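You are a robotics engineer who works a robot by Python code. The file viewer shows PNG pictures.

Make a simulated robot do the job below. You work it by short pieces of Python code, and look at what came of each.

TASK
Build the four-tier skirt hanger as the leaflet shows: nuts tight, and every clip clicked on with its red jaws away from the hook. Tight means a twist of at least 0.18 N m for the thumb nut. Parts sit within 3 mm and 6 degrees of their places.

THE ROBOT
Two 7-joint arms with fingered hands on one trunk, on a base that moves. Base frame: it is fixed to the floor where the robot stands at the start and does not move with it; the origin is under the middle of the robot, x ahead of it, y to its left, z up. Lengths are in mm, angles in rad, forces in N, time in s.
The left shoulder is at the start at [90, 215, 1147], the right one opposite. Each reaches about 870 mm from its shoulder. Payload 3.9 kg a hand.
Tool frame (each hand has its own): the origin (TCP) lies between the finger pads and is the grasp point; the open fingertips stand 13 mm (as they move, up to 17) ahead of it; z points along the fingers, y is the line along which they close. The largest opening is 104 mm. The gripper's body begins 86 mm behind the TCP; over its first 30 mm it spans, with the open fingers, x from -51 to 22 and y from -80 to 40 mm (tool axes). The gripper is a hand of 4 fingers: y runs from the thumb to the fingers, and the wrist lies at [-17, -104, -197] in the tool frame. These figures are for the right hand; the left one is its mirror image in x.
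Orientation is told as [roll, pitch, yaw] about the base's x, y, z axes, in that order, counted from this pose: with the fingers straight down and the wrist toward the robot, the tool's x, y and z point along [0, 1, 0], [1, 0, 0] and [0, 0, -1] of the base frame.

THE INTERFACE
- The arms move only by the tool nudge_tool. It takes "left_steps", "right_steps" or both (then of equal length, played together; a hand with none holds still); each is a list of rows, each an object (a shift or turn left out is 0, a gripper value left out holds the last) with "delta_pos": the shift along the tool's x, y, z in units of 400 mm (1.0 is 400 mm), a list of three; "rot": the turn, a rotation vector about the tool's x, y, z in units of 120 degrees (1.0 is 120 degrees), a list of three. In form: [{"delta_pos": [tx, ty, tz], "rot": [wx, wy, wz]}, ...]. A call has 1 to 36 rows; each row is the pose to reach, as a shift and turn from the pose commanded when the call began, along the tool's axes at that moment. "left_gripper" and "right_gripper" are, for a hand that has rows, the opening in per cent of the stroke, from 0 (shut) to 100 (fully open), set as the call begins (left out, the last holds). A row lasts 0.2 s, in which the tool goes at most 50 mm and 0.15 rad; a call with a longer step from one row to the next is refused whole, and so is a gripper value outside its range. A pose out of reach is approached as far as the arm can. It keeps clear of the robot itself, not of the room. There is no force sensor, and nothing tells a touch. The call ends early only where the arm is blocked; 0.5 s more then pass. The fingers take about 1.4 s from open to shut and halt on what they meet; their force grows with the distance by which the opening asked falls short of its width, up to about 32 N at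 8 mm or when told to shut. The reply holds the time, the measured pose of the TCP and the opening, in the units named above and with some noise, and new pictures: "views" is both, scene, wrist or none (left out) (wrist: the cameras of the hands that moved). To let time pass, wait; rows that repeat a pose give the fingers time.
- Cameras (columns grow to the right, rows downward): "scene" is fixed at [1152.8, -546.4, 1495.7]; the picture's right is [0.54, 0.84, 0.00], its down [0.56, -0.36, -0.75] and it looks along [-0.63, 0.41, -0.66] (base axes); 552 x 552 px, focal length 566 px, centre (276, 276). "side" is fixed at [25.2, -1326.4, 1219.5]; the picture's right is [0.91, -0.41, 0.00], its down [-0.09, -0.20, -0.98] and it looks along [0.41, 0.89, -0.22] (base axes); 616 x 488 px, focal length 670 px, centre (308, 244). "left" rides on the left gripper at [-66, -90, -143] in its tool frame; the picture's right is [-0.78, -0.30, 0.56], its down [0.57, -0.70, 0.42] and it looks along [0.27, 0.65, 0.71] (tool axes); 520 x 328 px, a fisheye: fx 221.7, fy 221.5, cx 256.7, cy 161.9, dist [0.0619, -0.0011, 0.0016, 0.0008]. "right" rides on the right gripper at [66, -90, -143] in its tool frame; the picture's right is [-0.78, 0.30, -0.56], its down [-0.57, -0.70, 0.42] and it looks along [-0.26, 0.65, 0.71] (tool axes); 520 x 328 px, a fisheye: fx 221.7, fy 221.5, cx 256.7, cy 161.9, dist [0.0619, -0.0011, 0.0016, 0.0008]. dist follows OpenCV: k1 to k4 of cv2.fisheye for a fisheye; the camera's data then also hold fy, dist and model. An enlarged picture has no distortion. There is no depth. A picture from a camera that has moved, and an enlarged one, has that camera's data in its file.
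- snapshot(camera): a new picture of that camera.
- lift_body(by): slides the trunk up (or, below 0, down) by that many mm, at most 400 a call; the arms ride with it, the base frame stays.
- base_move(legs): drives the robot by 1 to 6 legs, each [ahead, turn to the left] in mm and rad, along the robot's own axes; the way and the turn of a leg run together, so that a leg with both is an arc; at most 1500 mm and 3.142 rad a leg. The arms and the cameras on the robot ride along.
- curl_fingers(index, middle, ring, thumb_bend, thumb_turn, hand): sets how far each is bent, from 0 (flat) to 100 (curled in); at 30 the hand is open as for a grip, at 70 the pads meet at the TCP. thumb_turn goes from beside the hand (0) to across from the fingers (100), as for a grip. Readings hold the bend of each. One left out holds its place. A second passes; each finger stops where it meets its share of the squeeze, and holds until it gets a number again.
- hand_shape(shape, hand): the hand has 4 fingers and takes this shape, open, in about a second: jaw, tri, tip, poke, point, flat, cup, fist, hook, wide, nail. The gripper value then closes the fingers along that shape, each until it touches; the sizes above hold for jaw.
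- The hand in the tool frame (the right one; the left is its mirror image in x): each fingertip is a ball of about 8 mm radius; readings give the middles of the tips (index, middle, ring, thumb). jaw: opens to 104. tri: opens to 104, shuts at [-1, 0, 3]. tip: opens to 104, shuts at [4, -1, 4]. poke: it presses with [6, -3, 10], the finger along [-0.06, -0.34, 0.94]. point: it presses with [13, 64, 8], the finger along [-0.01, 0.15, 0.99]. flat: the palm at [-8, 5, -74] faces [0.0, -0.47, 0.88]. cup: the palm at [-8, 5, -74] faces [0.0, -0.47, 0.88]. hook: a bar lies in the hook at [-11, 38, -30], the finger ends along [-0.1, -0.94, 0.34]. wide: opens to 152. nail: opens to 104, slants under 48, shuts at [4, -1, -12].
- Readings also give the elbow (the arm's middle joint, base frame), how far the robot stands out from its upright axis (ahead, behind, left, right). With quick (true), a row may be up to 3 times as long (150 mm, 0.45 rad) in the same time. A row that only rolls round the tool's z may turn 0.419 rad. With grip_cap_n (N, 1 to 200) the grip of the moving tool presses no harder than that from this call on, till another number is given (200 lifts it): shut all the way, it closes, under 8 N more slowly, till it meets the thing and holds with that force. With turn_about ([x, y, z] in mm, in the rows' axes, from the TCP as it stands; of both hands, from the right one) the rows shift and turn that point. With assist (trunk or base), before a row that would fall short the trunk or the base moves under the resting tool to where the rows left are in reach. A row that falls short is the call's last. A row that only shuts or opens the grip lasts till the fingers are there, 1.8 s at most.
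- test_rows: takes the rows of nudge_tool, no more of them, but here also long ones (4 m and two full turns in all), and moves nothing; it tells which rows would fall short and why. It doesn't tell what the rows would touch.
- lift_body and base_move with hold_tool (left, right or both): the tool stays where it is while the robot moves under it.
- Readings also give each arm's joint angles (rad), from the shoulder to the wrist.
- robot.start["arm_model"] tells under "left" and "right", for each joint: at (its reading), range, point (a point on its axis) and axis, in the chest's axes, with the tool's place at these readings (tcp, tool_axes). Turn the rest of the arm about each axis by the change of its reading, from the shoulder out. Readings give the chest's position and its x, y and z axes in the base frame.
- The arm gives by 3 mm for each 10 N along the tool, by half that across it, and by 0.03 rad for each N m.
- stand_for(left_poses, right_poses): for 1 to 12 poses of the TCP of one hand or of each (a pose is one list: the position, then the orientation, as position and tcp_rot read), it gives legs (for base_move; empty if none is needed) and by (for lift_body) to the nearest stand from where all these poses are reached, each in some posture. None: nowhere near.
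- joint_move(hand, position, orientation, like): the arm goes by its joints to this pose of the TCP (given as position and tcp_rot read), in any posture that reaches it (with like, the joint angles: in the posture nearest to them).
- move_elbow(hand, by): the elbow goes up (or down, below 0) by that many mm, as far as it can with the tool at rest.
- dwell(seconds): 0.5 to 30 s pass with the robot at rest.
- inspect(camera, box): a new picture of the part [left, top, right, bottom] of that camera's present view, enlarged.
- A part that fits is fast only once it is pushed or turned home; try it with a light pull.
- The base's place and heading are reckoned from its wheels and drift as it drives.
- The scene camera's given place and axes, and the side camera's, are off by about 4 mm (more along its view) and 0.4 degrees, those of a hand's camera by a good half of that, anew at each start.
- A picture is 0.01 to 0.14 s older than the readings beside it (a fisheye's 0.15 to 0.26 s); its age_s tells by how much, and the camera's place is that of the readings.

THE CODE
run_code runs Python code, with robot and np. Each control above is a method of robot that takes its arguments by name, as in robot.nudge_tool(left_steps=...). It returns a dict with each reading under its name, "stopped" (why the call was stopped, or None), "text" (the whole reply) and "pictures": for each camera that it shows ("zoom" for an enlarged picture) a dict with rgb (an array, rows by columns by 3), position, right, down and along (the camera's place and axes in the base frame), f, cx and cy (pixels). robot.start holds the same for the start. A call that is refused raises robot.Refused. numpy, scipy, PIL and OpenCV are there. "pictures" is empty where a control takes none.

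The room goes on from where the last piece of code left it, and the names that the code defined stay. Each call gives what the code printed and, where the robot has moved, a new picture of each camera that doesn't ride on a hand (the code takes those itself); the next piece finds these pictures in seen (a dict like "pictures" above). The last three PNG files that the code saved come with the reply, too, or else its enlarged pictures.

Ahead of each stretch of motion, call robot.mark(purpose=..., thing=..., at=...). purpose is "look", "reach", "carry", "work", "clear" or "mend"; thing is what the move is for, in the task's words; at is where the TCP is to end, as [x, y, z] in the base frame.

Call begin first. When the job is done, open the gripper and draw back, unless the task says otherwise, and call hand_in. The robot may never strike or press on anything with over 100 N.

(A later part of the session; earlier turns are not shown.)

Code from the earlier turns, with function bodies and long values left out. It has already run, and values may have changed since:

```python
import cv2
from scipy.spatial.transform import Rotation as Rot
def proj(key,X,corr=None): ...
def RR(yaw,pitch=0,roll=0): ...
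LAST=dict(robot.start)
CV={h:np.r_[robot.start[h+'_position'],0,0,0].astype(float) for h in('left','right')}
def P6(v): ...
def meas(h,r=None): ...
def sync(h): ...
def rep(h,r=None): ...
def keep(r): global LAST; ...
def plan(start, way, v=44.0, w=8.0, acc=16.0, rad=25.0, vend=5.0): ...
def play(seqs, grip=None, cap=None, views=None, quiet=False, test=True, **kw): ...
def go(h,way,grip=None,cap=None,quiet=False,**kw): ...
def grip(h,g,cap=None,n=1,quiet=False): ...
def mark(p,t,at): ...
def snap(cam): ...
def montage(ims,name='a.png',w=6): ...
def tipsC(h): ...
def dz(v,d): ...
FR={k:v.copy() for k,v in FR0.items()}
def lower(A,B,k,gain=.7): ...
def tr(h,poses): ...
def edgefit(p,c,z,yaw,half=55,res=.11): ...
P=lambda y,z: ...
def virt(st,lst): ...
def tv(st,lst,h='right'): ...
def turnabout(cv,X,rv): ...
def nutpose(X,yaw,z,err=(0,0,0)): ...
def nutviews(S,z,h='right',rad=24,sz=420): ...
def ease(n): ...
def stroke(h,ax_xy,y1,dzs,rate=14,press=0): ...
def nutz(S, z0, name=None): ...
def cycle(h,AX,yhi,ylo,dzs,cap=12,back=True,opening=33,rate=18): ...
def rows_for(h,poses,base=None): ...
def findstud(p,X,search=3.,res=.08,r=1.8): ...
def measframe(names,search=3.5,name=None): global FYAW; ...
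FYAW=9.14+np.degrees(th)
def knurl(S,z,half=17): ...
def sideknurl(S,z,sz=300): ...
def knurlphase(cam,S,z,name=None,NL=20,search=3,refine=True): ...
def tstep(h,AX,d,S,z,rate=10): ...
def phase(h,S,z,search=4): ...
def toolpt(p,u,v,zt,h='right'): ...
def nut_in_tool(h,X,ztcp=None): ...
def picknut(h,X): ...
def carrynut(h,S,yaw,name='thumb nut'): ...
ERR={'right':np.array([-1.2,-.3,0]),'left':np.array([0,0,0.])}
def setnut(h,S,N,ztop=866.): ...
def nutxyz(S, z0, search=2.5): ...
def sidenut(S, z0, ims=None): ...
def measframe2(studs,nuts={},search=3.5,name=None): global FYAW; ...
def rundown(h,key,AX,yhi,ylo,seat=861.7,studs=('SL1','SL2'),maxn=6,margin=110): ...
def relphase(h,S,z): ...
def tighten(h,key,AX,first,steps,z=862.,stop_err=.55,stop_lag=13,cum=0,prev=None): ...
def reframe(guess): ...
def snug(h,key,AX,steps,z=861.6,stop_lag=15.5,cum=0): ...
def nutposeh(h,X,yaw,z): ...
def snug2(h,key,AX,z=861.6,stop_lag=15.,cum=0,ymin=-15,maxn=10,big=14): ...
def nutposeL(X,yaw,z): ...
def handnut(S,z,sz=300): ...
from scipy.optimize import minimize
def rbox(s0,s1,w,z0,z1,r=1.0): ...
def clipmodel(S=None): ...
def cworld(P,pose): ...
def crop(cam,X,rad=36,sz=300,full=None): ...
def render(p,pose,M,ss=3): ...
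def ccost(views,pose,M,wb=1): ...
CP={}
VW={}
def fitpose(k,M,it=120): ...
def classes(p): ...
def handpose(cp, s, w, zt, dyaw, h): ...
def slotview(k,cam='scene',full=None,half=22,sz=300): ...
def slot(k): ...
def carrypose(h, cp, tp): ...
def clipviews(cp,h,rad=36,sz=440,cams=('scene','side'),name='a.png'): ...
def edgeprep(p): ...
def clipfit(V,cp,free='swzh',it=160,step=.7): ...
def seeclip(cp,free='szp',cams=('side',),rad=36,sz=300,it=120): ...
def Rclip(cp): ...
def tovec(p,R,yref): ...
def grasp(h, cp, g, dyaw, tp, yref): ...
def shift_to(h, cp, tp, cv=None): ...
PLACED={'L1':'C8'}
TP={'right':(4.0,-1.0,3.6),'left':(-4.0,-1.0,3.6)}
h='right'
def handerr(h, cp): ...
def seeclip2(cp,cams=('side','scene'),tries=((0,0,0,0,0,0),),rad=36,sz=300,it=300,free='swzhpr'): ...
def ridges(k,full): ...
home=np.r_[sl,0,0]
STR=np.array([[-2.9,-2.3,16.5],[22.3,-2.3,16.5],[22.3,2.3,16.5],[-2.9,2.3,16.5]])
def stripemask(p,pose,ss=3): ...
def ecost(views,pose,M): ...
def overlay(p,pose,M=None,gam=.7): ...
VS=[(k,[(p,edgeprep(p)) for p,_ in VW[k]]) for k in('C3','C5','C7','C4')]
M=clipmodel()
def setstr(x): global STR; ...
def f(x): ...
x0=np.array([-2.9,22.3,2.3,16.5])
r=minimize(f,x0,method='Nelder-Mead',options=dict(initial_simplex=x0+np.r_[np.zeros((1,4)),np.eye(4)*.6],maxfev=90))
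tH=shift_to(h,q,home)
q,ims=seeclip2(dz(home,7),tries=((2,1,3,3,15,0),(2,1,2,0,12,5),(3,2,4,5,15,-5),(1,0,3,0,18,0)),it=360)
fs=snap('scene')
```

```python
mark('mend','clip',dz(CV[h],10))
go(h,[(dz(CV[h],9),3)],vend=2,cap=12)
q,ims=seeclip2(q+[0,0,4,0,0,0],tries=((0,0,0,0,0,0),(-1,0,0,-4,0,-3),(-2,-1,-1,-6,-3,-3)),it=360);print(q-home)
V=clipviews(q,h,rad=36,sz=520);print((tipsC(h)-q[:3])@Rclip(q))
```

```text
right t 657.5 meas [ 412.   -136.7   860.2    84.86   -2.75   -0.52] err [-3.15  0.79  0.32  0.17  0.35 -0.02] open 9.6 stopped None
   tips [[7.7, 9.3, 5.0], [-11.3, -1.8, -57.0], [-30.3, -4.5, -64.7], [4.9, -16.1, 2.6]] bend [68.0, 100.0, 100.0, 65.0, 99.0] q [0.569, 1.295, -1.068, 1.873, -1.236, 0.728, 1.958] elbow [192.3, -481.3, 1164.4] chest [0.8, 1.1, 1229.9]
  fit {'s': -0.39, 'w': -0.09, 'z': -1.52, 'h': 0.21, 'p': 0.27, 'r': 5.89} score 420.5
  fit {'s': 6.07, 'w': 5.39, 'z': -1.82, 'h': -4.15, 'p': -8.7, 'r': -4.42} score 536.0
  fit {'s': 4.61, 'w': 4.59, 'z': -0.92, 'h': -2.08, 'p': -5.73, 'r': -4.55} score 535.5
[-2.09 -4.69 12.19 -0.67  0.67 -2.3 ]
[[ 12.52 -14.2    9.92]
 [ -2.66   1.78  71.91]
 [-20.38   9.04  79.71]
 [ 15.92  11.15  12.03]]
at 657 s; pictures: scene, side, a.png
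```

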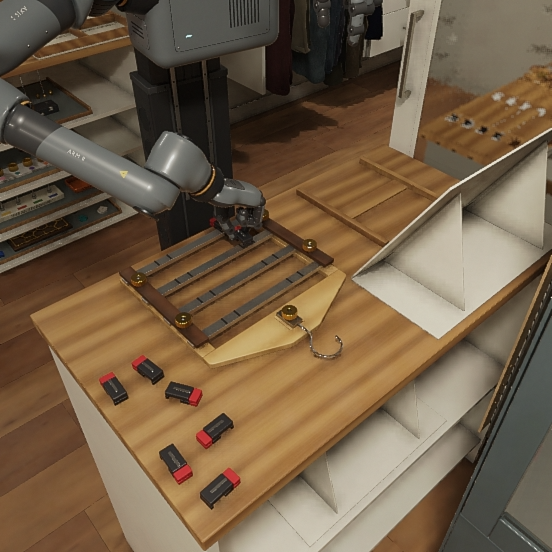

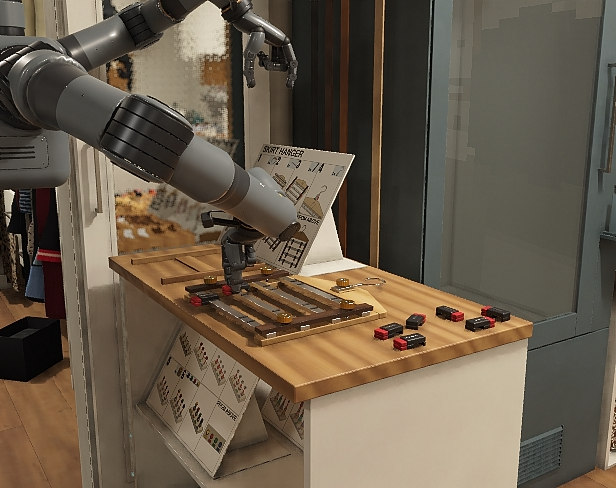

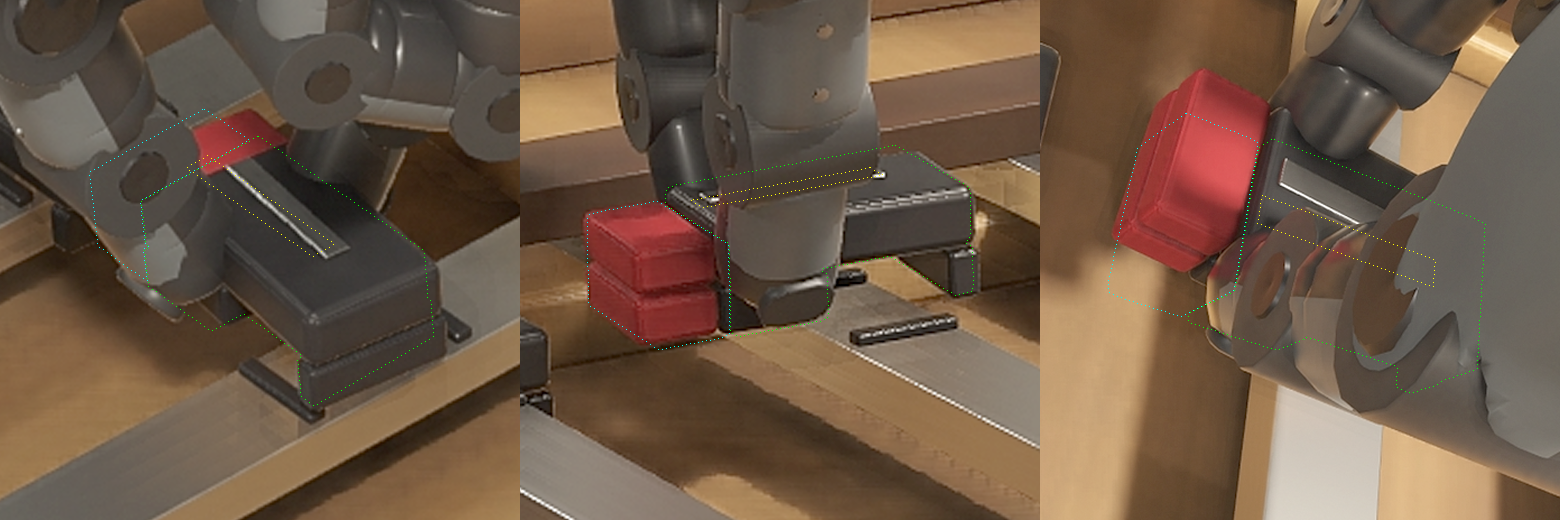

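```python
for i in range(2):
    keep(robot.dwell(seconds=1.5));print(LAST['right_fingertips'][::3],LAST['right_opening'])
th=LAST['right_fingertips'][3][0]
q,ims=seeclip2(dz(home,12.5),tries=((-1,-2,0,-10,0,0),(0,-1,0,-5,2,0),(1,0,0,0,4,0),(2,0,0,4,6,3)),it=360);print(q-home)
V=clipviews(q,h,rad=36,sz=520);print((tipsC(h)-q[:3])@Rclip(q))
```

```text
[[7.7, 9.3, 5.0], [2.3, -16.3, 3.5]] 9.7
[[7.7, 9.3, 5.0], [2.3, -16.3, 3.5]] 9.7
  fit {'s': -1.73, 'w': -0.1, 'z': -1.34, 'h': 6.98, 'p': 2.17, 'r': 0.82} score 667.4
  fit {'s': -0.6, 'w': 0.81, 'z': -1.38, 'h': 2.34, 'p': -0.08, 'r': 0.36} score 667.4
  fit {'s': 0.57, 'w': 1.8, 'z': -1.37, 'h': -2.91, 'p': -1.98, 'r': 0.74} score 668.4
  fit {'s': 1.65, 'w': 1.52, 'z': -1.39, 'h': -6.85, 'p': -3.99, 'r': -2.18} score 667.7
[ 0.72 -1.87 11.13 -2.91  2.02  0.74]
[[ 15.86 -10.64  12.11]
 [ -1.48   8.02  72.77]
 [-19.65  14.99  79.74]
 [ 15.75  15.57  11.92]]
at 660 s; pictures: scene, side, a.png
```

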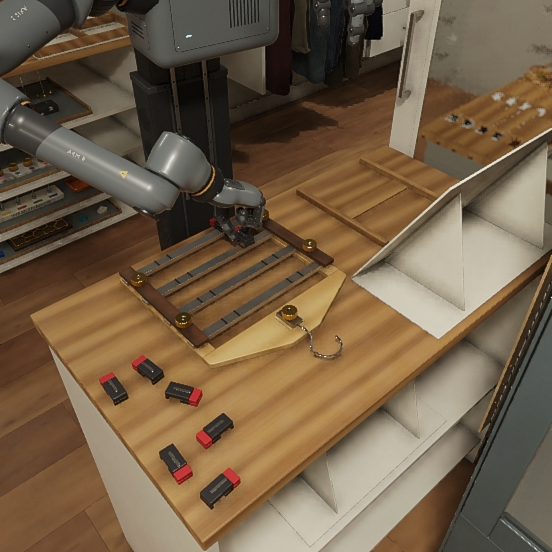

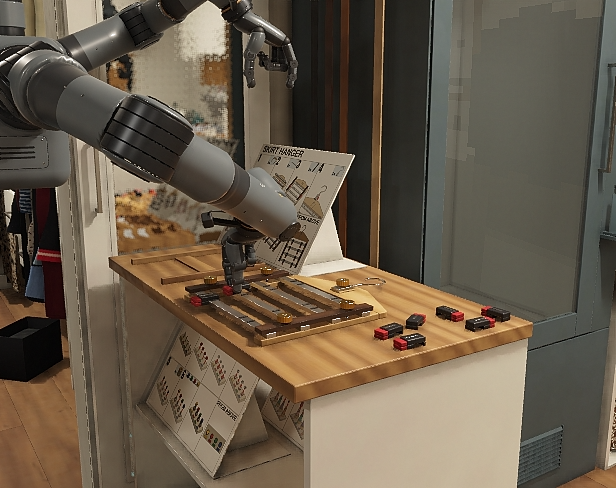

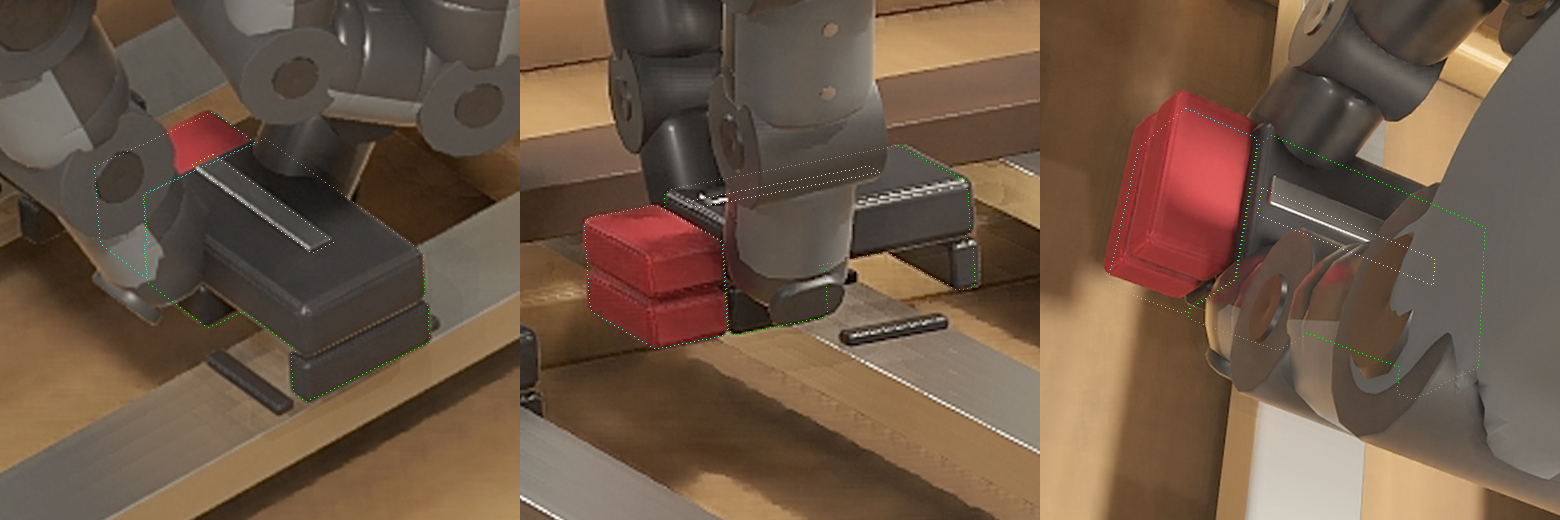

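```python
def hookpose(home,gap,eng,pitch):
    # the front leg's inner lower edge stands gap before the bar's near face and eng under its top
    cp=home.copy();cp[4]=pitch;F=cworld(np.array([9+gap,0,7.2-eng]),home);cp[:3]=F-Rclip(cp)@np.array([9.4,0,0]);return cp
cv0=CV[h].copy();S_=lambda cp:shift_to(h,q,cp,cv0)
way=[(S_(hookpose(home,2.5,-1.5,10)),14),(S_(hookpose(home,2.2,2.4,11)),3),(S_(hookpose(home,-.6,2.4,11)),2)]
P=plan(CV[h],way,rad=.8,vend=2,w=20);print(len(P));play({h:P})
q2,ims=seeclip2(hookpose(home,0,2.4,11),tries=((0,0,0,0,0,0),(0,0,0,3,0,0),(0,0,0,-3,0,0)),it=360);print(q2-home,'aim',hookpose(home,0,2.4,11)-home)
V=clipviews(q2,h,rad=36,sz=520)
```

```text
5
right t 661.9 meas [ 409.3  -136.3   852.9    88.41   -5.27   -9.28] err [-3.76  0.37 -0.39  0.07  0.31 -0.1 ] open 9.6 stopped None
   tips [[7.7, 9.3, 5.0], [-11.3, -1.8, -57.0], [-30.3, -4.5, -64.7], [0.7, -15.5, 3.1]] bend [68.0, 100.0, 100.0, 65.0, 100.0] q [0.463, 1.325, -1.028, 1.929, -1.234, 0.6, 1.777] elbow [171.6, -492.6, 1161.7] chest [0.4, 1.0, 1229.9]
  fit {'s': 0.33, 'w': -0.38, 'z': -1.14, 'h': 3.29, 'p': -3.01, 'r': 0.56} score 655.2
  fit {'s': 0.41, 'w': -0.44, 'z': -1.19, 'h': 0.9, 'p': -3.28, 'r': 0.72} score 652.0
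  fit {'s': 0.26, 'w': -0.46, 'z': -1.16, 'h': 6.1, 'p': -2.9, 'r': 0.2} score 655.2
[-0.08  0.47  5.44  3.1   8.1   0.2 ] aim [ 0.22  0.04  6.59  0.   11.    0.  ]
at 662 s; pictures: scene, side, a.png
```

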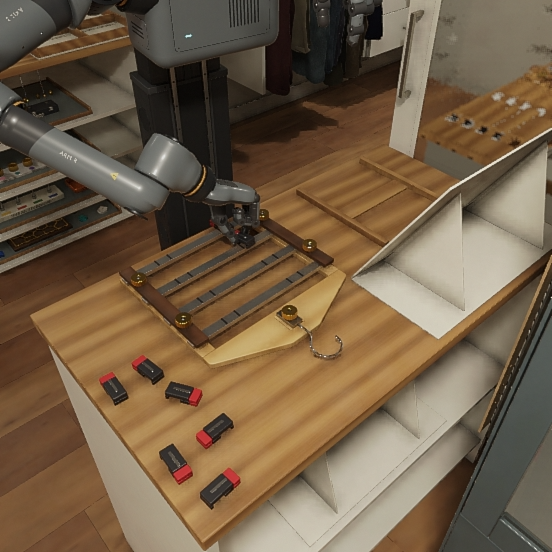

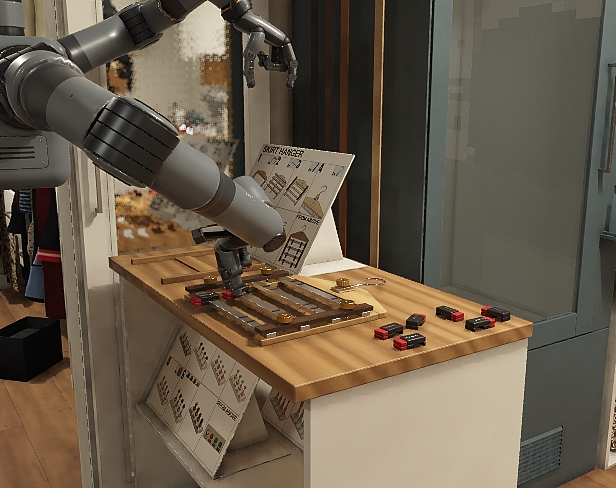

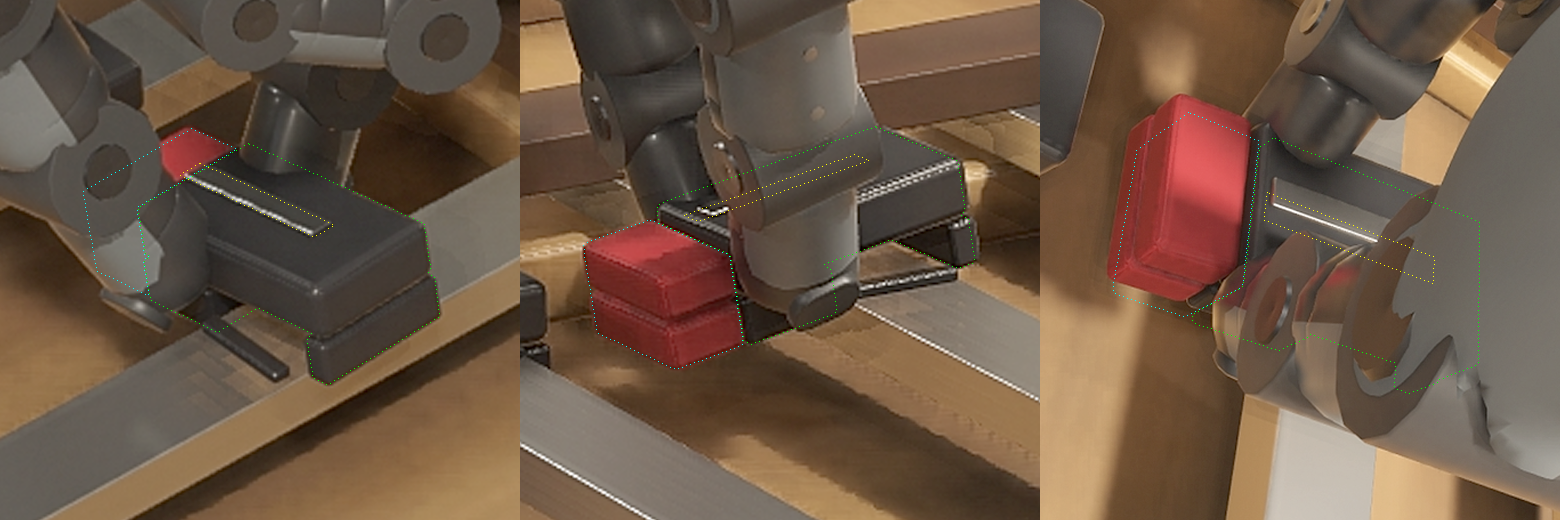

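```python
cv0=CV[h].copy();q=q2.copy();S_=lambda cp:shift_to(h,q,cp,cv0)
A_=hookpose(home,.1,3.0,9);B_=home+[0,0,3.0,0,4,0]
P=plan(CV[h],[(S_(A_),4),(S_(B_),4)],rad=.8,vend=2,w=14);print(len(P));play({h:P})
q2,ims=seeclip2(B_,tries=((0,0,0,0,0,0),(0,0,1,2,4,0)),it=360);print(q2-home)
V=clipviews(q2,h,rad=36,sz=520)
```

```text
7
right t 663.6 meas [ 411.4  -137.4   851.4    84.68   -4.76   -5.33] err [-2.7  -1.1  -0.37 -0.22  0.01 -0.19] open 9.6 stopped None
   tips [[7.7, 9.3, 5.0], [-11.3, -1.8, -57.0], [-30.3, -4.5, -64.7], [0.7, -15.5, 3.1]] bend [68.0, 100.0, 100.0, 65.0, 100.0] q [0.497, 1.314, -1.051, 1.906, -1.241, 0.621, 1.88] elbow [177.8, -489.2, 1159.4] chest [1.0, 1.1, 1229.9]
  fit {'s': -0.55, 'w': 0.56, 'z': 0.22, 'h': 0.27, 'p': 0.22, 'r': 0.63} score 627.1
  fit {'s': -0.53, 'w': 0.57, 'z': -0.73, 'h': -1.73, 'p': -3.7, 'r': 0.23} score 627.4
[ 0.63 -0.46  3.27  0.27  4.3   0.23]
at 664 s; pictures: scene, side, a.png
```

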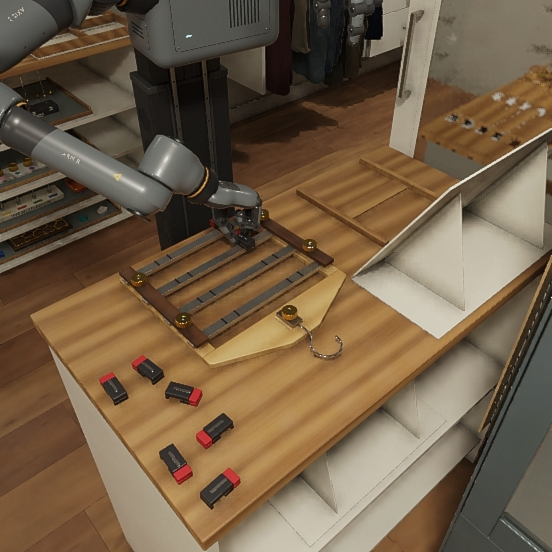

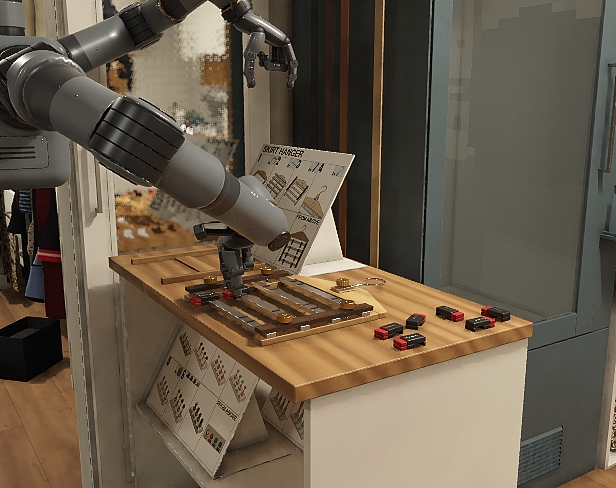

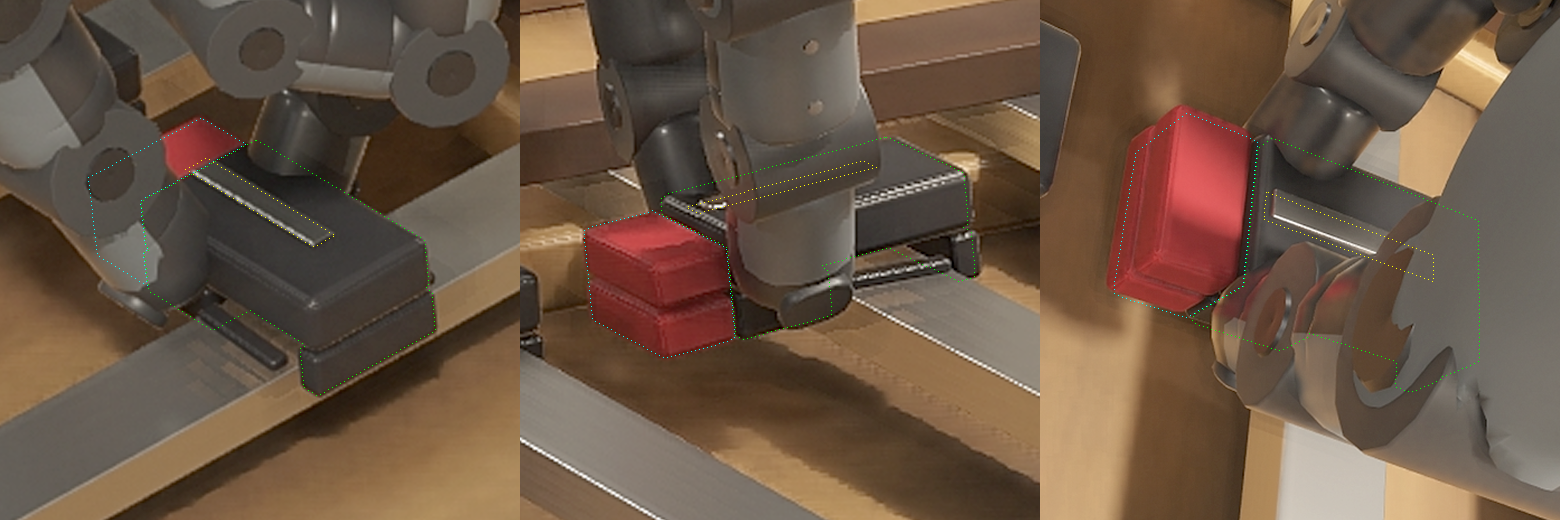

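```python
mark('work','clip',CV[h])
cv0=CV[h].copy();q=q2.copy();S_=lambda cp:shift_to(h,q,cp,cv0)
P=plan(CV[h],[(S_(home+[.4,-.2,1.5,0,0,0]),5),(S_(home+[.4,-.2,-1.2,0,-2,0]),3)],rad=.8,vend=2,w=14);print(len(P));play({h:P})
q2,ims=seeclip2(home+[0,0,1.5,0,3,0],tries=((0,0,0,0,0,0),(0,0,1,0,5,0),(0,0,-1,0,-3,0)),it=360);print(q2-home)
V=clipviews(q2,h,rad=36,sz=520);print((tipsC(h)-q2[:3])@Rclip(q2))
```

```text
5
right t 664.8 meas [ 413.3  -135.    848.2    84.51   -3.32    0.57] err [-2.35  0.76 -0.42  0.31  0.06 -0.46] open 10.4 stopped None
   tips [[7.7, 9.3, 5.0], [-11.3, -1.8, -57.0], [-30.3, -4.5, -64.7], [2.5, -16.7, 3.2]] bend [69.0, 100.0, 100.0, 64.0, 100.0] q [0.557, 1.265, -1.077, 1.834, -1.22, 0.73, 1.934] elbow [189.1, -480.6, 1158.3] chest [0.4, 1.3, 1229.9]
  fit {'s': -0.88, 'w': -0.06, 'z': -0.76, 'h': -1.86, 'p': -0.46, 'r': -0.14} score 602.7
  fit {'s': -0.7, 'w': 0.01, 'z': -1.71, 'h': -1.25, 'p': -5.82, 'r': 0.26} score 599.8
  fit {'s': -0.42, 'w': -0.08, 'z': -0.04, 'h': -0.94, 'p': 1.44, 'r': 0.53} score 598.7
[ 0.86  0.2   0.74 -1.86  2.54 -0.14]
[[ 15.29 -10.82  11.44]
 [ -3.62   7.95  71.59]
 [-21.84  15.34  78.  ]
 [ 16.12  15.75  11.71]]
at 665 s; pictures: scene, side, a.png
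```

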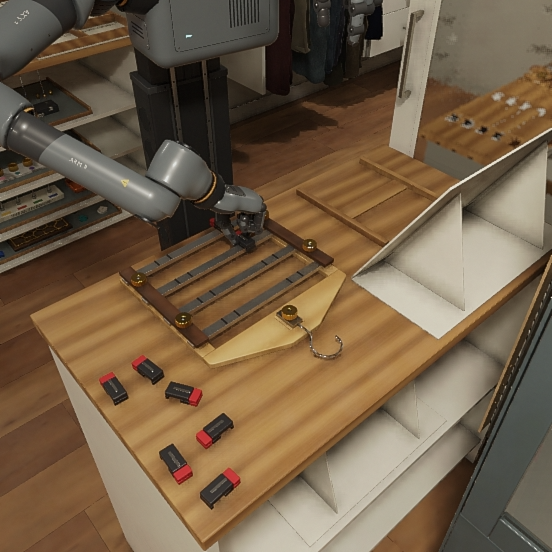

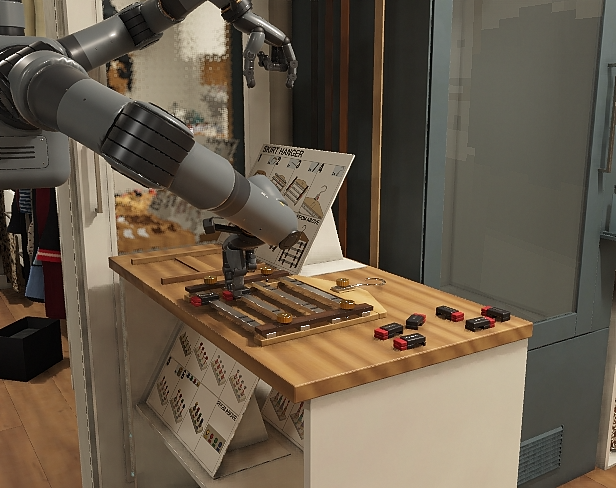

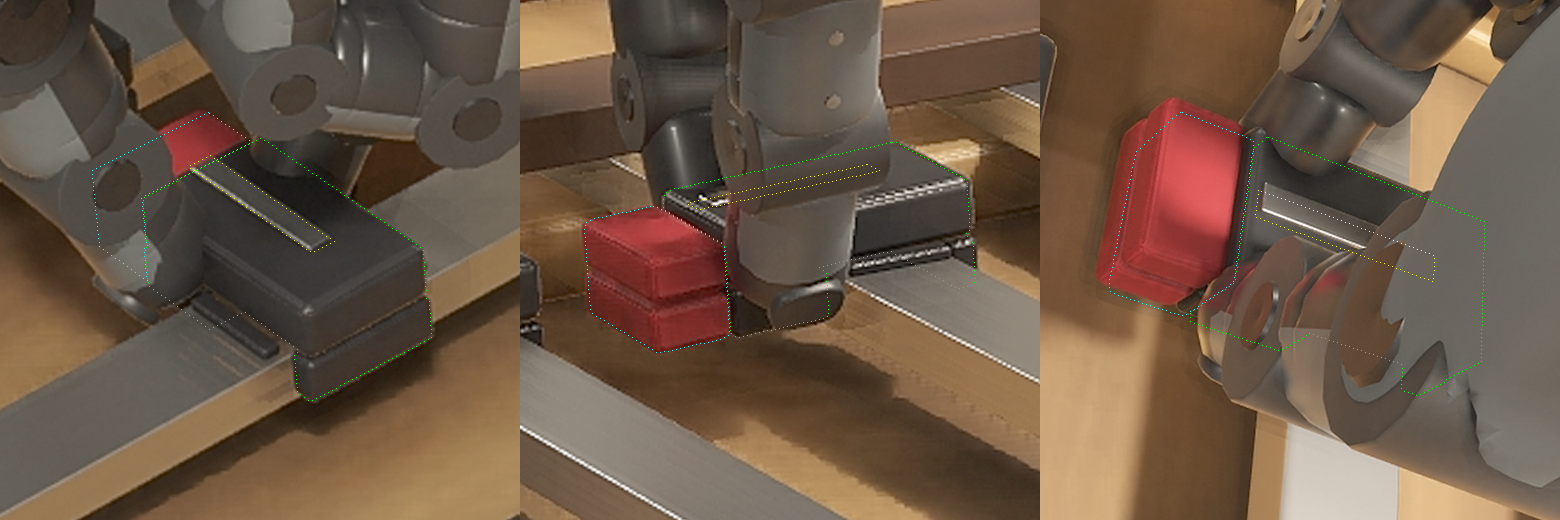

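```python
home=home+[.6,.1,0,0,0,0]
def presspose(h,home,dyaw,yref,zt): # shut fingertips over the channel, TCP zt over the clip's bottom
    return grasp(h,home,(0,0,zt),dyaw,(3.7 if h=='right' else -3.7,-.5,0),yref)
pp=presspose(h,home,-104,85,16+12.5);print(pp)
c0=CV[h].copy();a=c0.copy();a[2]=pp[2]+4
play({h:[c0,c0]+list(plan(c0,[(a,10),(dz(pp,5),10)],rad=5))},grip=31,cap=12)
q2,ims=seeclip2(home+[0,0,1.5,0,5,0],tries=((0,0,0,0,0,0),(0,0,-1.5,0,-5,0)),it=360);print(q2-home)
V=clipviews(q2,h,rad=36,sz=520)
```

```text
[ 430.58 -133.73  861.3    85.23    0.      0.  ]
right t 667.6 meas [ 428.5  -133.8   866.3    85.43    0.17    0.  ] err [-2.08 -0.07  0.    0.19  0.17  0.  ] open 31.5 stopped None
   tips [[9.5, 23.1, 4.5], [-10.8, -3.2, -46.0], [-29.9, -6.9, -54.5], [0.3, -24.1, 3.0]] bend [58.0, 93.0, 95.0, 57.0, 100.0] q [0.658, 1.255, -1.096, 1.829, -1.286, 0.792, 2.037] elbow [207.2, -476.8, 1165.2] chest [0.7, 1.0, 1229.9]
  fit {'s': 0.16, 'w': 0.2, 'z': -0.29, 'h': 0.31, 'p': -2.64, 'r': 3.57} score 710.7
  fit {'s': 0.12, 'w': 0.21, 'z': 1.23, 'h': -0.0, 'p': 2.51, 'r': 3.37} score 710.1
[-0.12 -0.22  1.21  0.31  2.36  3.57]
at 668 s; pictures: scene, side, a.png
```

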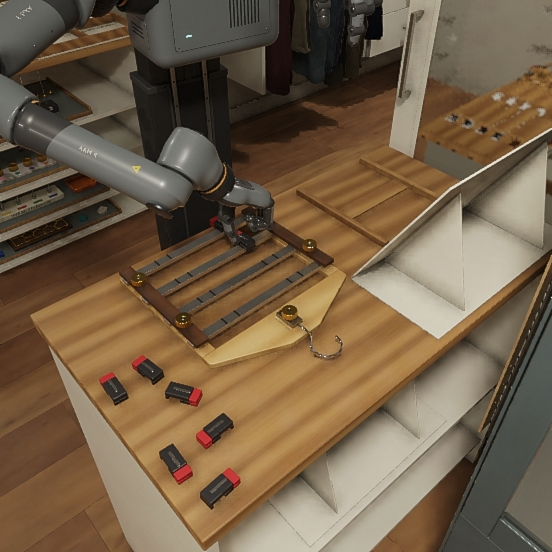

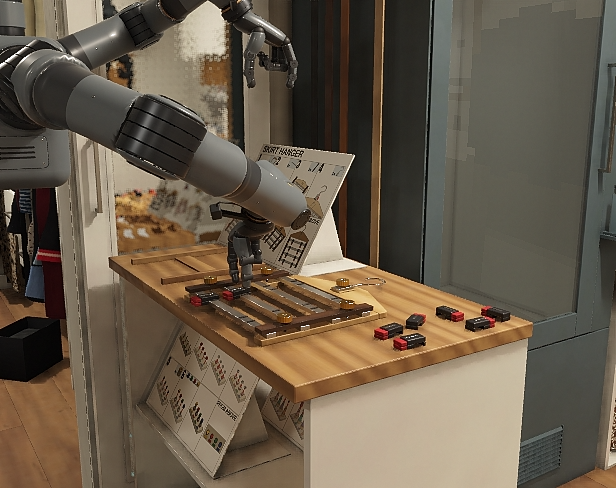

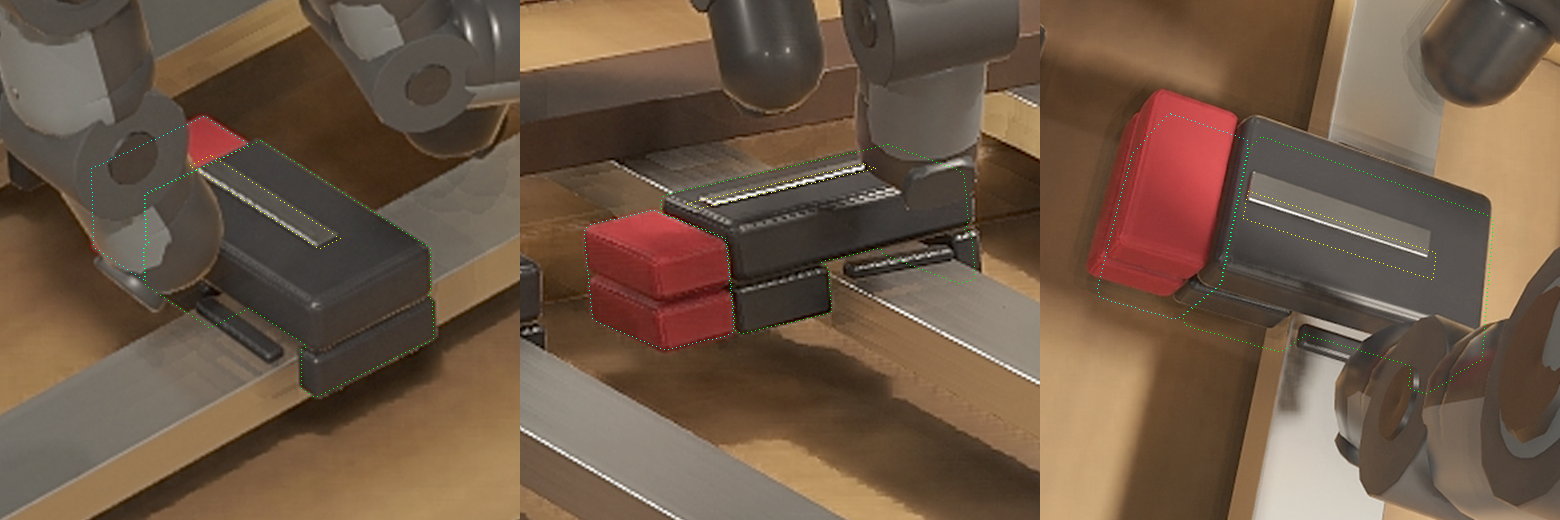

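```python
ub=np.array([-np.sin(np.radians(FYAW)),np.cos(np.radians(FYAW)),0,0,0,0])
play({h:[CV[h]]},0,10,test=False)
go(h,[(dz(pp,-1.5),3),(dz(pp,-5)+.6*ub,2)],rad=.8,vend=2)
q2,ims=seeclip2(home,tries=((0,0,0,0,0,0),(0,0,1,0,2,3)),it=360);print(q2-home)
V=clipviews(q2,h,rad=36,sz=520);print((tipsC(h)-q2[:3])@Rclip(q2))
```

```text
right t 669.1 meas [ 428.4  -133.9   866.2    85.43    0.17    0.  ] err [-2.18 -0.17 -0.1   0.19  0.17  0.  ] open 0.1 stopped None
   tips [[7.9, 4.2, 4.6], [-10.8, -3.2, -46.0], [-29.9, -6.9, -54.5], [-0.3, -8.5, 2.6]] bend [69.0, 93.0, 95.0, 70.0, 100.0] q [0.656, 1.255, -1.096, 1.829, -1.285, 0.791, 2.037] elbow [209.3, -473.4, 1163.5] chest [0.8, 1.1, 1229.9]
right t 670.4 meas [ 426.9  -132.3   861.7    85.43    0.11   -0.17] err [-3.58  0.84  5.4   0.19  0.11 -0.17] open 0.1 stopped None
   tips [[7.1, 0.4, 2.7], [-10.8, -2.7, -54.7], [-30.0, -5.7, -61.8], [-2.2, -6.9, 1.8]] bend [70.0, 99.0, 100.0, 70.0, 100.0] q [0.656, 1.239, -1.101, 1.815, -1.292, 0.787, 2.032] elbow [209.9, -472.4, 1160.7] chest [-0.6, 0.5, 1229.8]
  fit {'s': 0.41, 'w': -0.17, 'z': -0.16, 'h': 1.3, 'p': -0.12, 'r': 1.49} score 704.3
  fit {'s': 0.44, 'w': -0.24, 'z': -1.21, 'h': 1.61, 'p': -2.31, 'r': -1.55} score 705.1
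[-0.48  0.17 -0.21  1.61 -0.31  1.45]
[[  1.46  -1.66  21.05]
 [-14.64   7.59  78.32]
 [-32.29  15.83  85.31]
 [ -5.53   7.89  21.74]]
at 672 s; pictures: scene, side, a.png
```

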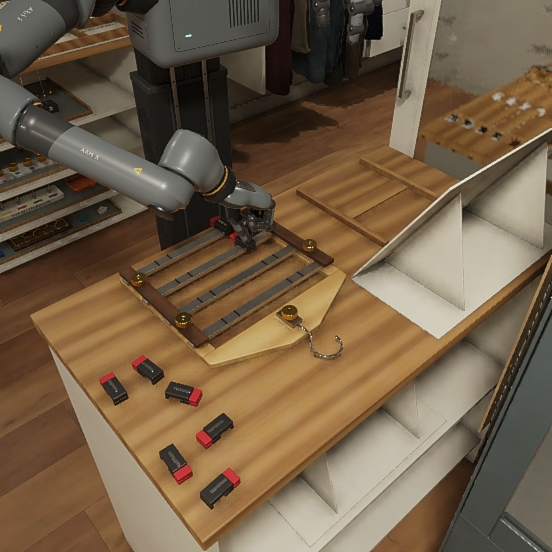

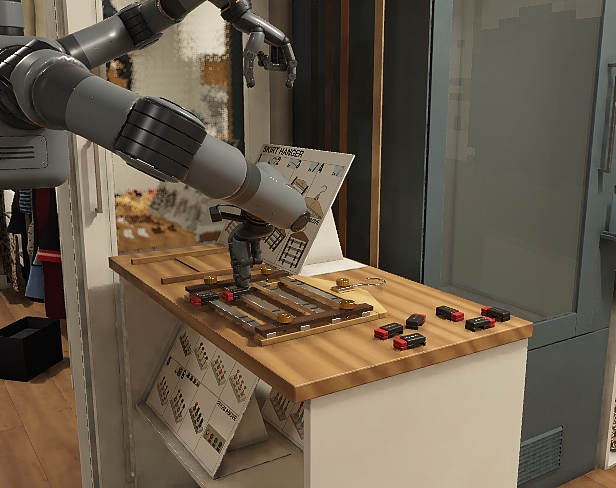

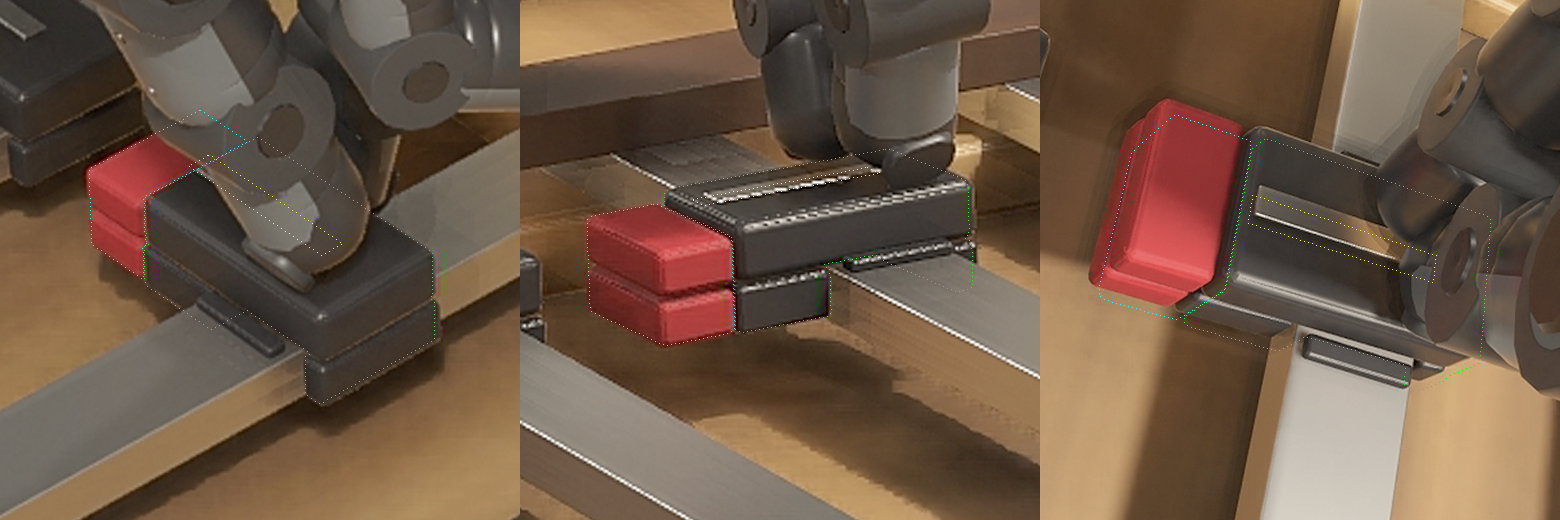

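```python
go(h,[(dz(pp,3),6)],vend=4,quiet=True)
q2,ims=seeclip2(home,tries=((0,0,0,0,0,0),),it=360);print('unloaded',q2-home)
gP=grasp(h,home,(17,0,12.3),-102,TP[h],85);a=gP.copy();a[2]=CV[h][2]
go(h,[(a,7),(gP,6)],rad=3,grip=31,cap=10,quiet=True);grip(h,0,cap=10,quiet=True)
go(h,[(dz(gP,3),3)],vend=2)
q2,ims=seeclip2(home,tries=((0,0,0,0,0,0),(0,0,2.5,0,0,0)),it=360);print('pulled',q2-home,sidenut(FR['SL1'],862.5))
V=clipviews(q2,h,rad=36,sz=520)
```

```text
fit {'s': 0.42, 'w': -0.27, 'z': -0.21, 'h': 1.53, 'p': -0.36, 'r': 1.37} score 736.7
unloaded [-0.46  0.2  -0.21  1.53 -0.36  1.37]
right t 676.1 meas [ 411.2  -136.4   849.4    87.15    0.23   -0.11] err [-2.91 -0.55 -2.3  -0.09  0.23 -0.11] open 16.0 stopped None
   tips [[6.8, 14.5, 4.4], [-10.7, -3.1, -57.3], [-30.0, -4.9, -64.1], [-0.8, -19.3, 3.3]] bend [65.0, 100.0, 100.0, 63.0, 100.0] q [0.614, 1.258, -1.108, 1.845, -1.295, 0.768, 1.99] elbow [198.8, -477.1, 1160.6] chest [0.6, -1.3, 1230.0]
  fit {'s': 0.25, 'w': -0.31, 'z': -0.2, 'h': 1.0, 'p': -0.09, 'r': 0.85} score 647.7
  fit {'s': 0.26, 'w': -0.19, 'z': -2.61, 'h': 0.87, 'p': -0.03, 'r': 1.05} score 645.5
pulled [-0.3   0.27 -0.2   1.   -0.09  0.85] (np.float64(861.4), np.float64(0.1))
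at 676 s; pictures: scene, side, a.png
```

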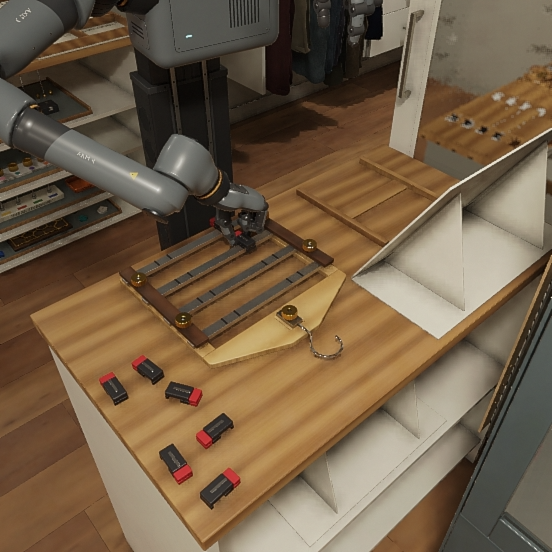

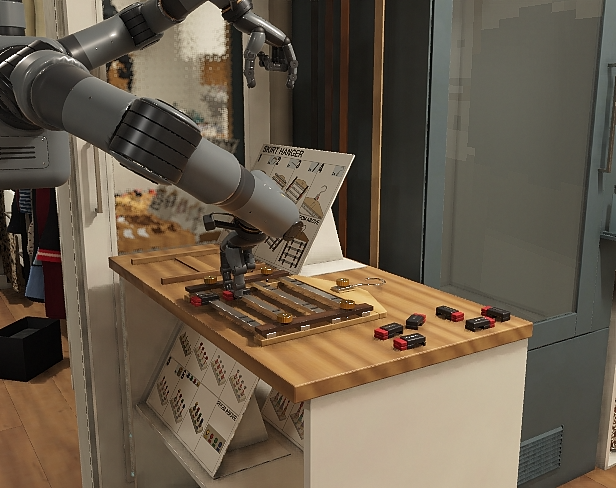

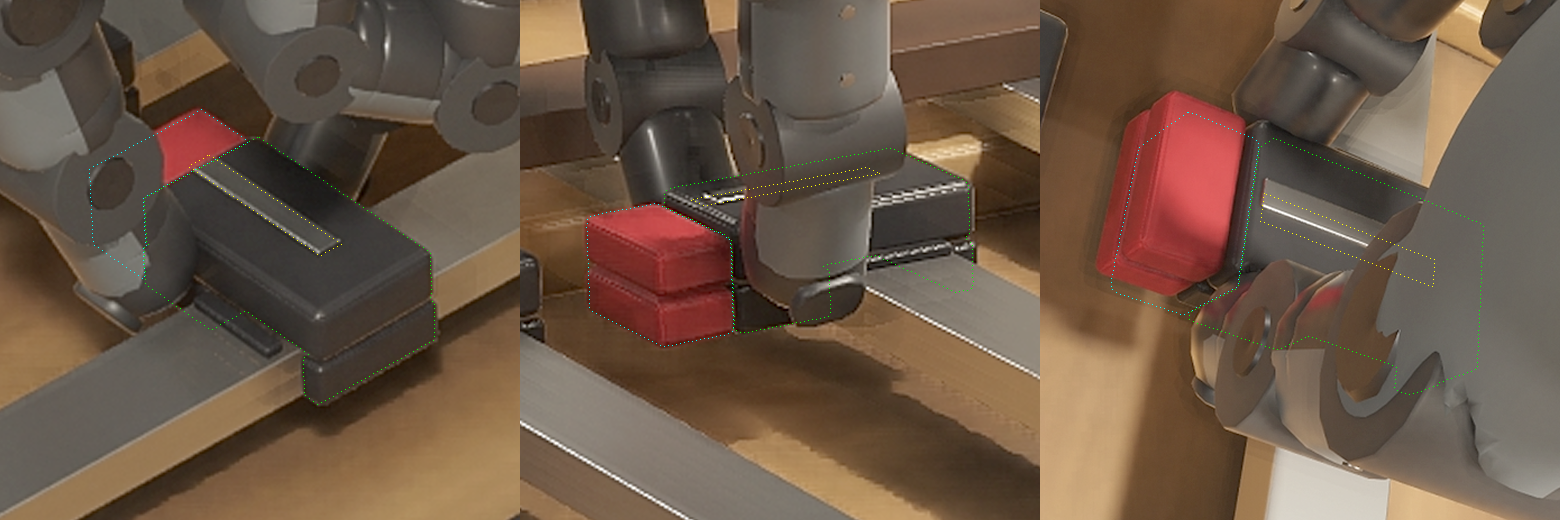

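```python
PLACED['L2']='C1'
TL=(4.7,-.8,3.8);TW=(3.6,-1.0,3.6)
def gpose(cp,kind,yref,lean=0):
    # kind: 'L' thumb at the red end, 'T' thumb at the tail, 'W' thumb on the clip's +w side, 'V' the other way round
    g,dy,tp={'L':((11.5,0,10.2),180-8.2,TL),'T':((11.5,0,10.2),-8.2,TL),'W':((17,0,12.0),-90-13,TW),'V':((17,0,12.0),90-13,TW)}[kind]
    Rc=Rclip(cp);ax=np.array([1.,0,0]) if kind in'LT' else np.array([0,1.,0])
    R=Rc@Rot.from_rotvec(ax*np.radians(lean)).as_matrix()@RR(dy)
    return tovec(np.array(cp[:3])+Rc@np.array(g)-R@np.array(tp)-ERR['right'],R,yref)
def travel(a,b,zc=890,up0=14,hov=22):
    A=a.copy();A[2]=max(zc,a[2]+up0+6);B=b.copy();B[2]=A[2];return [(dz(a,up0),10),(A,25),(B,44),(dz(b,hov),14)]
def tpath(seq):
    P=[];cur=CV['right']
    for b in seq:
        A=cur.copy();A[2]=890;B=b.copy();B[2]=890;n=int(max(abs(B-A)[3:]).max()//60+1) if False else int(abs(B[3]-A[3])//60+1)
        P+=[A]+[A+(B-A)*(i+1)/n for i in range(n)]+[b];cur=b
    t=tr('right',[P6(x) for x in P]);return len(P),t.split('\n')[0][:330]
for lean in(-20,-28):
    g=gpose(CP['C7'],'L',-86,lean);print('C7',g,tpath([g,gpose(slot('L4'),'L',0,lean)]))
g=gpose(CP['C6'],'T',0);print('C6',g,tpath([g,gpose(slot('L4'),'T',-180)]));print(tpath([g,gpose(slot('L4'),'T',180)]))
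g=gpose(CP['C2'],'L',0);print('C2',g,tpath([g,gpose(slot('L4'),'L',0)]))
g=gpose(CP['C3'],'L',0);print('C3',g,tpath([g,gpose(slot('R1'),'L',0)]))
g=gpose(CP['C5'],'T',273);print('C5',g,tpath([g,gpose(slot('L4'),'T',180)]))
g=gpose(CP['C2'],'T',180);print('C2',g,tpath([g,gpose(slot('L4'),'T',180)]))
```

```text
C7 [ 812.97 -410.29  832.24  -85.25    2.8    19.81] (9, 'right hand would fall short: row 4, 5, 6 (row 4: the arm is stretched; short by 13.0 mm and 0.07 rad; another posture of the arm reaches the last pose; with assist the robot looks for a place from which the rows are in reach)')
C7 [ 812.76 -410.33  831.42  -84.79    3.84   27.76] (9, 'right hand would fall short: row 5, 6 (row 5: the arm is stretched; short by 46.0 mm and 0.0 rad; another posture of the arm reaches the last pose; with assist the robot looks for a place from which the rows are in reach)')
C6 [ 758.15 -445.82  834.1    -4.16    0.      0.  ] (9, 'right hand would fall short: row 4, 6, 7, 8, 9 (row 4: joint 3 at its end (1 is at the shoulder); short by 17.0 mm and 0.0 rad; another posture of the arm reaches the last pose; with assist the robot looks for a place from which the rows are in reach)')
(10, 'right hand would fall short: row 4 (row 4: joint 3 at its end (1 is at the shoulder); short by 17.0 mm and 0.0 rad; another posture of the arm reaches the last pose; with assist the robot looks for a place from which the rows are in reach)')
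C2 [ 594.46 -412.91  834.1     7.55    0.      0.  ] (7, 'every row is in reach')
C3 [ 598.43 -469.12  834.1    -3.45    0.      0.  ] (7, 'every row is in reach')
C5 [ 737.25 -376.34  834.1   273.41    0.      0.  ] (10, 'right hand would fall short: row 4, 5, 6, 7, 8 (row 4: joint 4 at its end (1 is at the shoulder); short by 43.0 mm and 0.349 rad; another posture of the arm reaches the last pose; with assist the robot looks for a place from which the rows are in reach)')
C2 [ 591.64 -403.8   834.1   187.55    0.      0.  ] (7, 'right hand would fall short: row 3, 4, 5 (row 3: joint 4 at its end (1 is at the shoulder); short by 10.0 mm and 0.052 rad; another posture of the arm reaches the last pose; with assist the robot looks for a place from which the rows are in reach)')
at 676 s; pictures: scene, side
```

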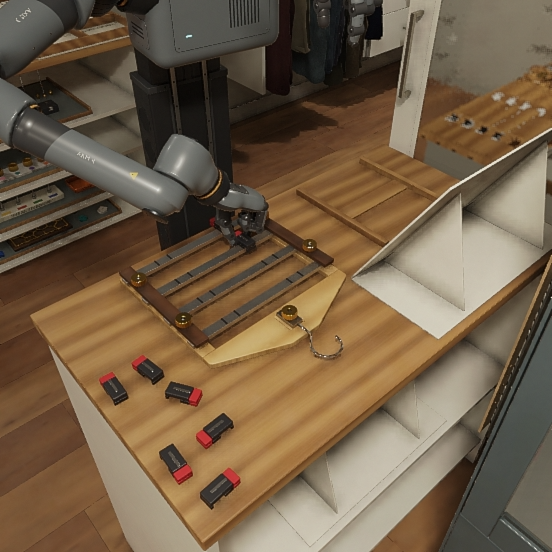

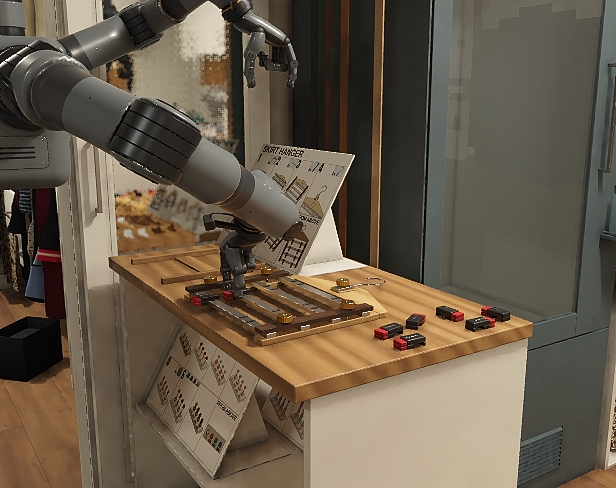

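```python
def wristd(v):
    p,R=P6(v);w=p+R@np.array([-17,-104,-197.]);s=np.array(LAST['chest position'])+[90,-215,25];return np.round(w),round(np.linalg.norm(w-s))
print(wristd(gpose(CP['C7'],'L',-86,-20)),wristd(gpose(CP['C7'],'L',-86,-28)),wristd(gpose(CP['C2'],'T',180)),wristd(gpose(CP['C6'],'T',0)))
k='C3';g=gpose(CP[k],'L',0);mark('reach','clip',g)
c0=dz(CV[h],-2.5)
play({h:[c0,c0]+list(plan(c0,travel(c0,g,888),rad=24))},grip=57,cap=12)
e,im=handerr(h,CP[k]);print('true-CV',e)
V=clipviews(CP[k],h,rad=45)
q2,ims=seeclip2(np.r_[slot('L2'),0,0],it=300);print('L2',q2-np.r_[slot('L2'),0,0]);montage(ims+[im],'b.png')
```

```text
(array([ 723., -322., 1017.]), 684) (array([ 698., -328., 1004.]), 666) (array([ 693., -373., 1031.]), 661) (array([ 653., -455., 1031.]), 651)
right t 680.9 meas [ 594.3  -468.6   855.8    -3.32   -0.06   -0.23] err [-4.13  0.52 -0.3   0.12 -0.06 -0.23] open 61.1 stopped None
   tips [[9.7, 36.3, 5.4], [-10.6, -3.1, -46.2], [-29.6, -7.2, -54.0], [-1.1, -38.9, 3.3]] bend [48.0, 93.0, 95.0, 46.0, 100.0] q [1.131, 1.468, -1.824, 1.288, -1.056, 0.243, 2.986] elbow [214.6, -482.6, 1254.1] chest [0.3, -1.3, 1230.2]
  fit {'s': 0.08, 'w': 0.06, 'h': 0.2} score 368.3
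true-CV [-3.83 -1.95]
  fit {'s': -0.11, 'w': 0.33, 'z': -0.04, 'h': 1.53, 'p': 0.06, 'r': 0.7} score 832.8
L2 [ 0.16 -0.3  -0.04  1.53  0.06  0.7 ]
at 681 s; pictures: scene, side, a.png, b.png
```

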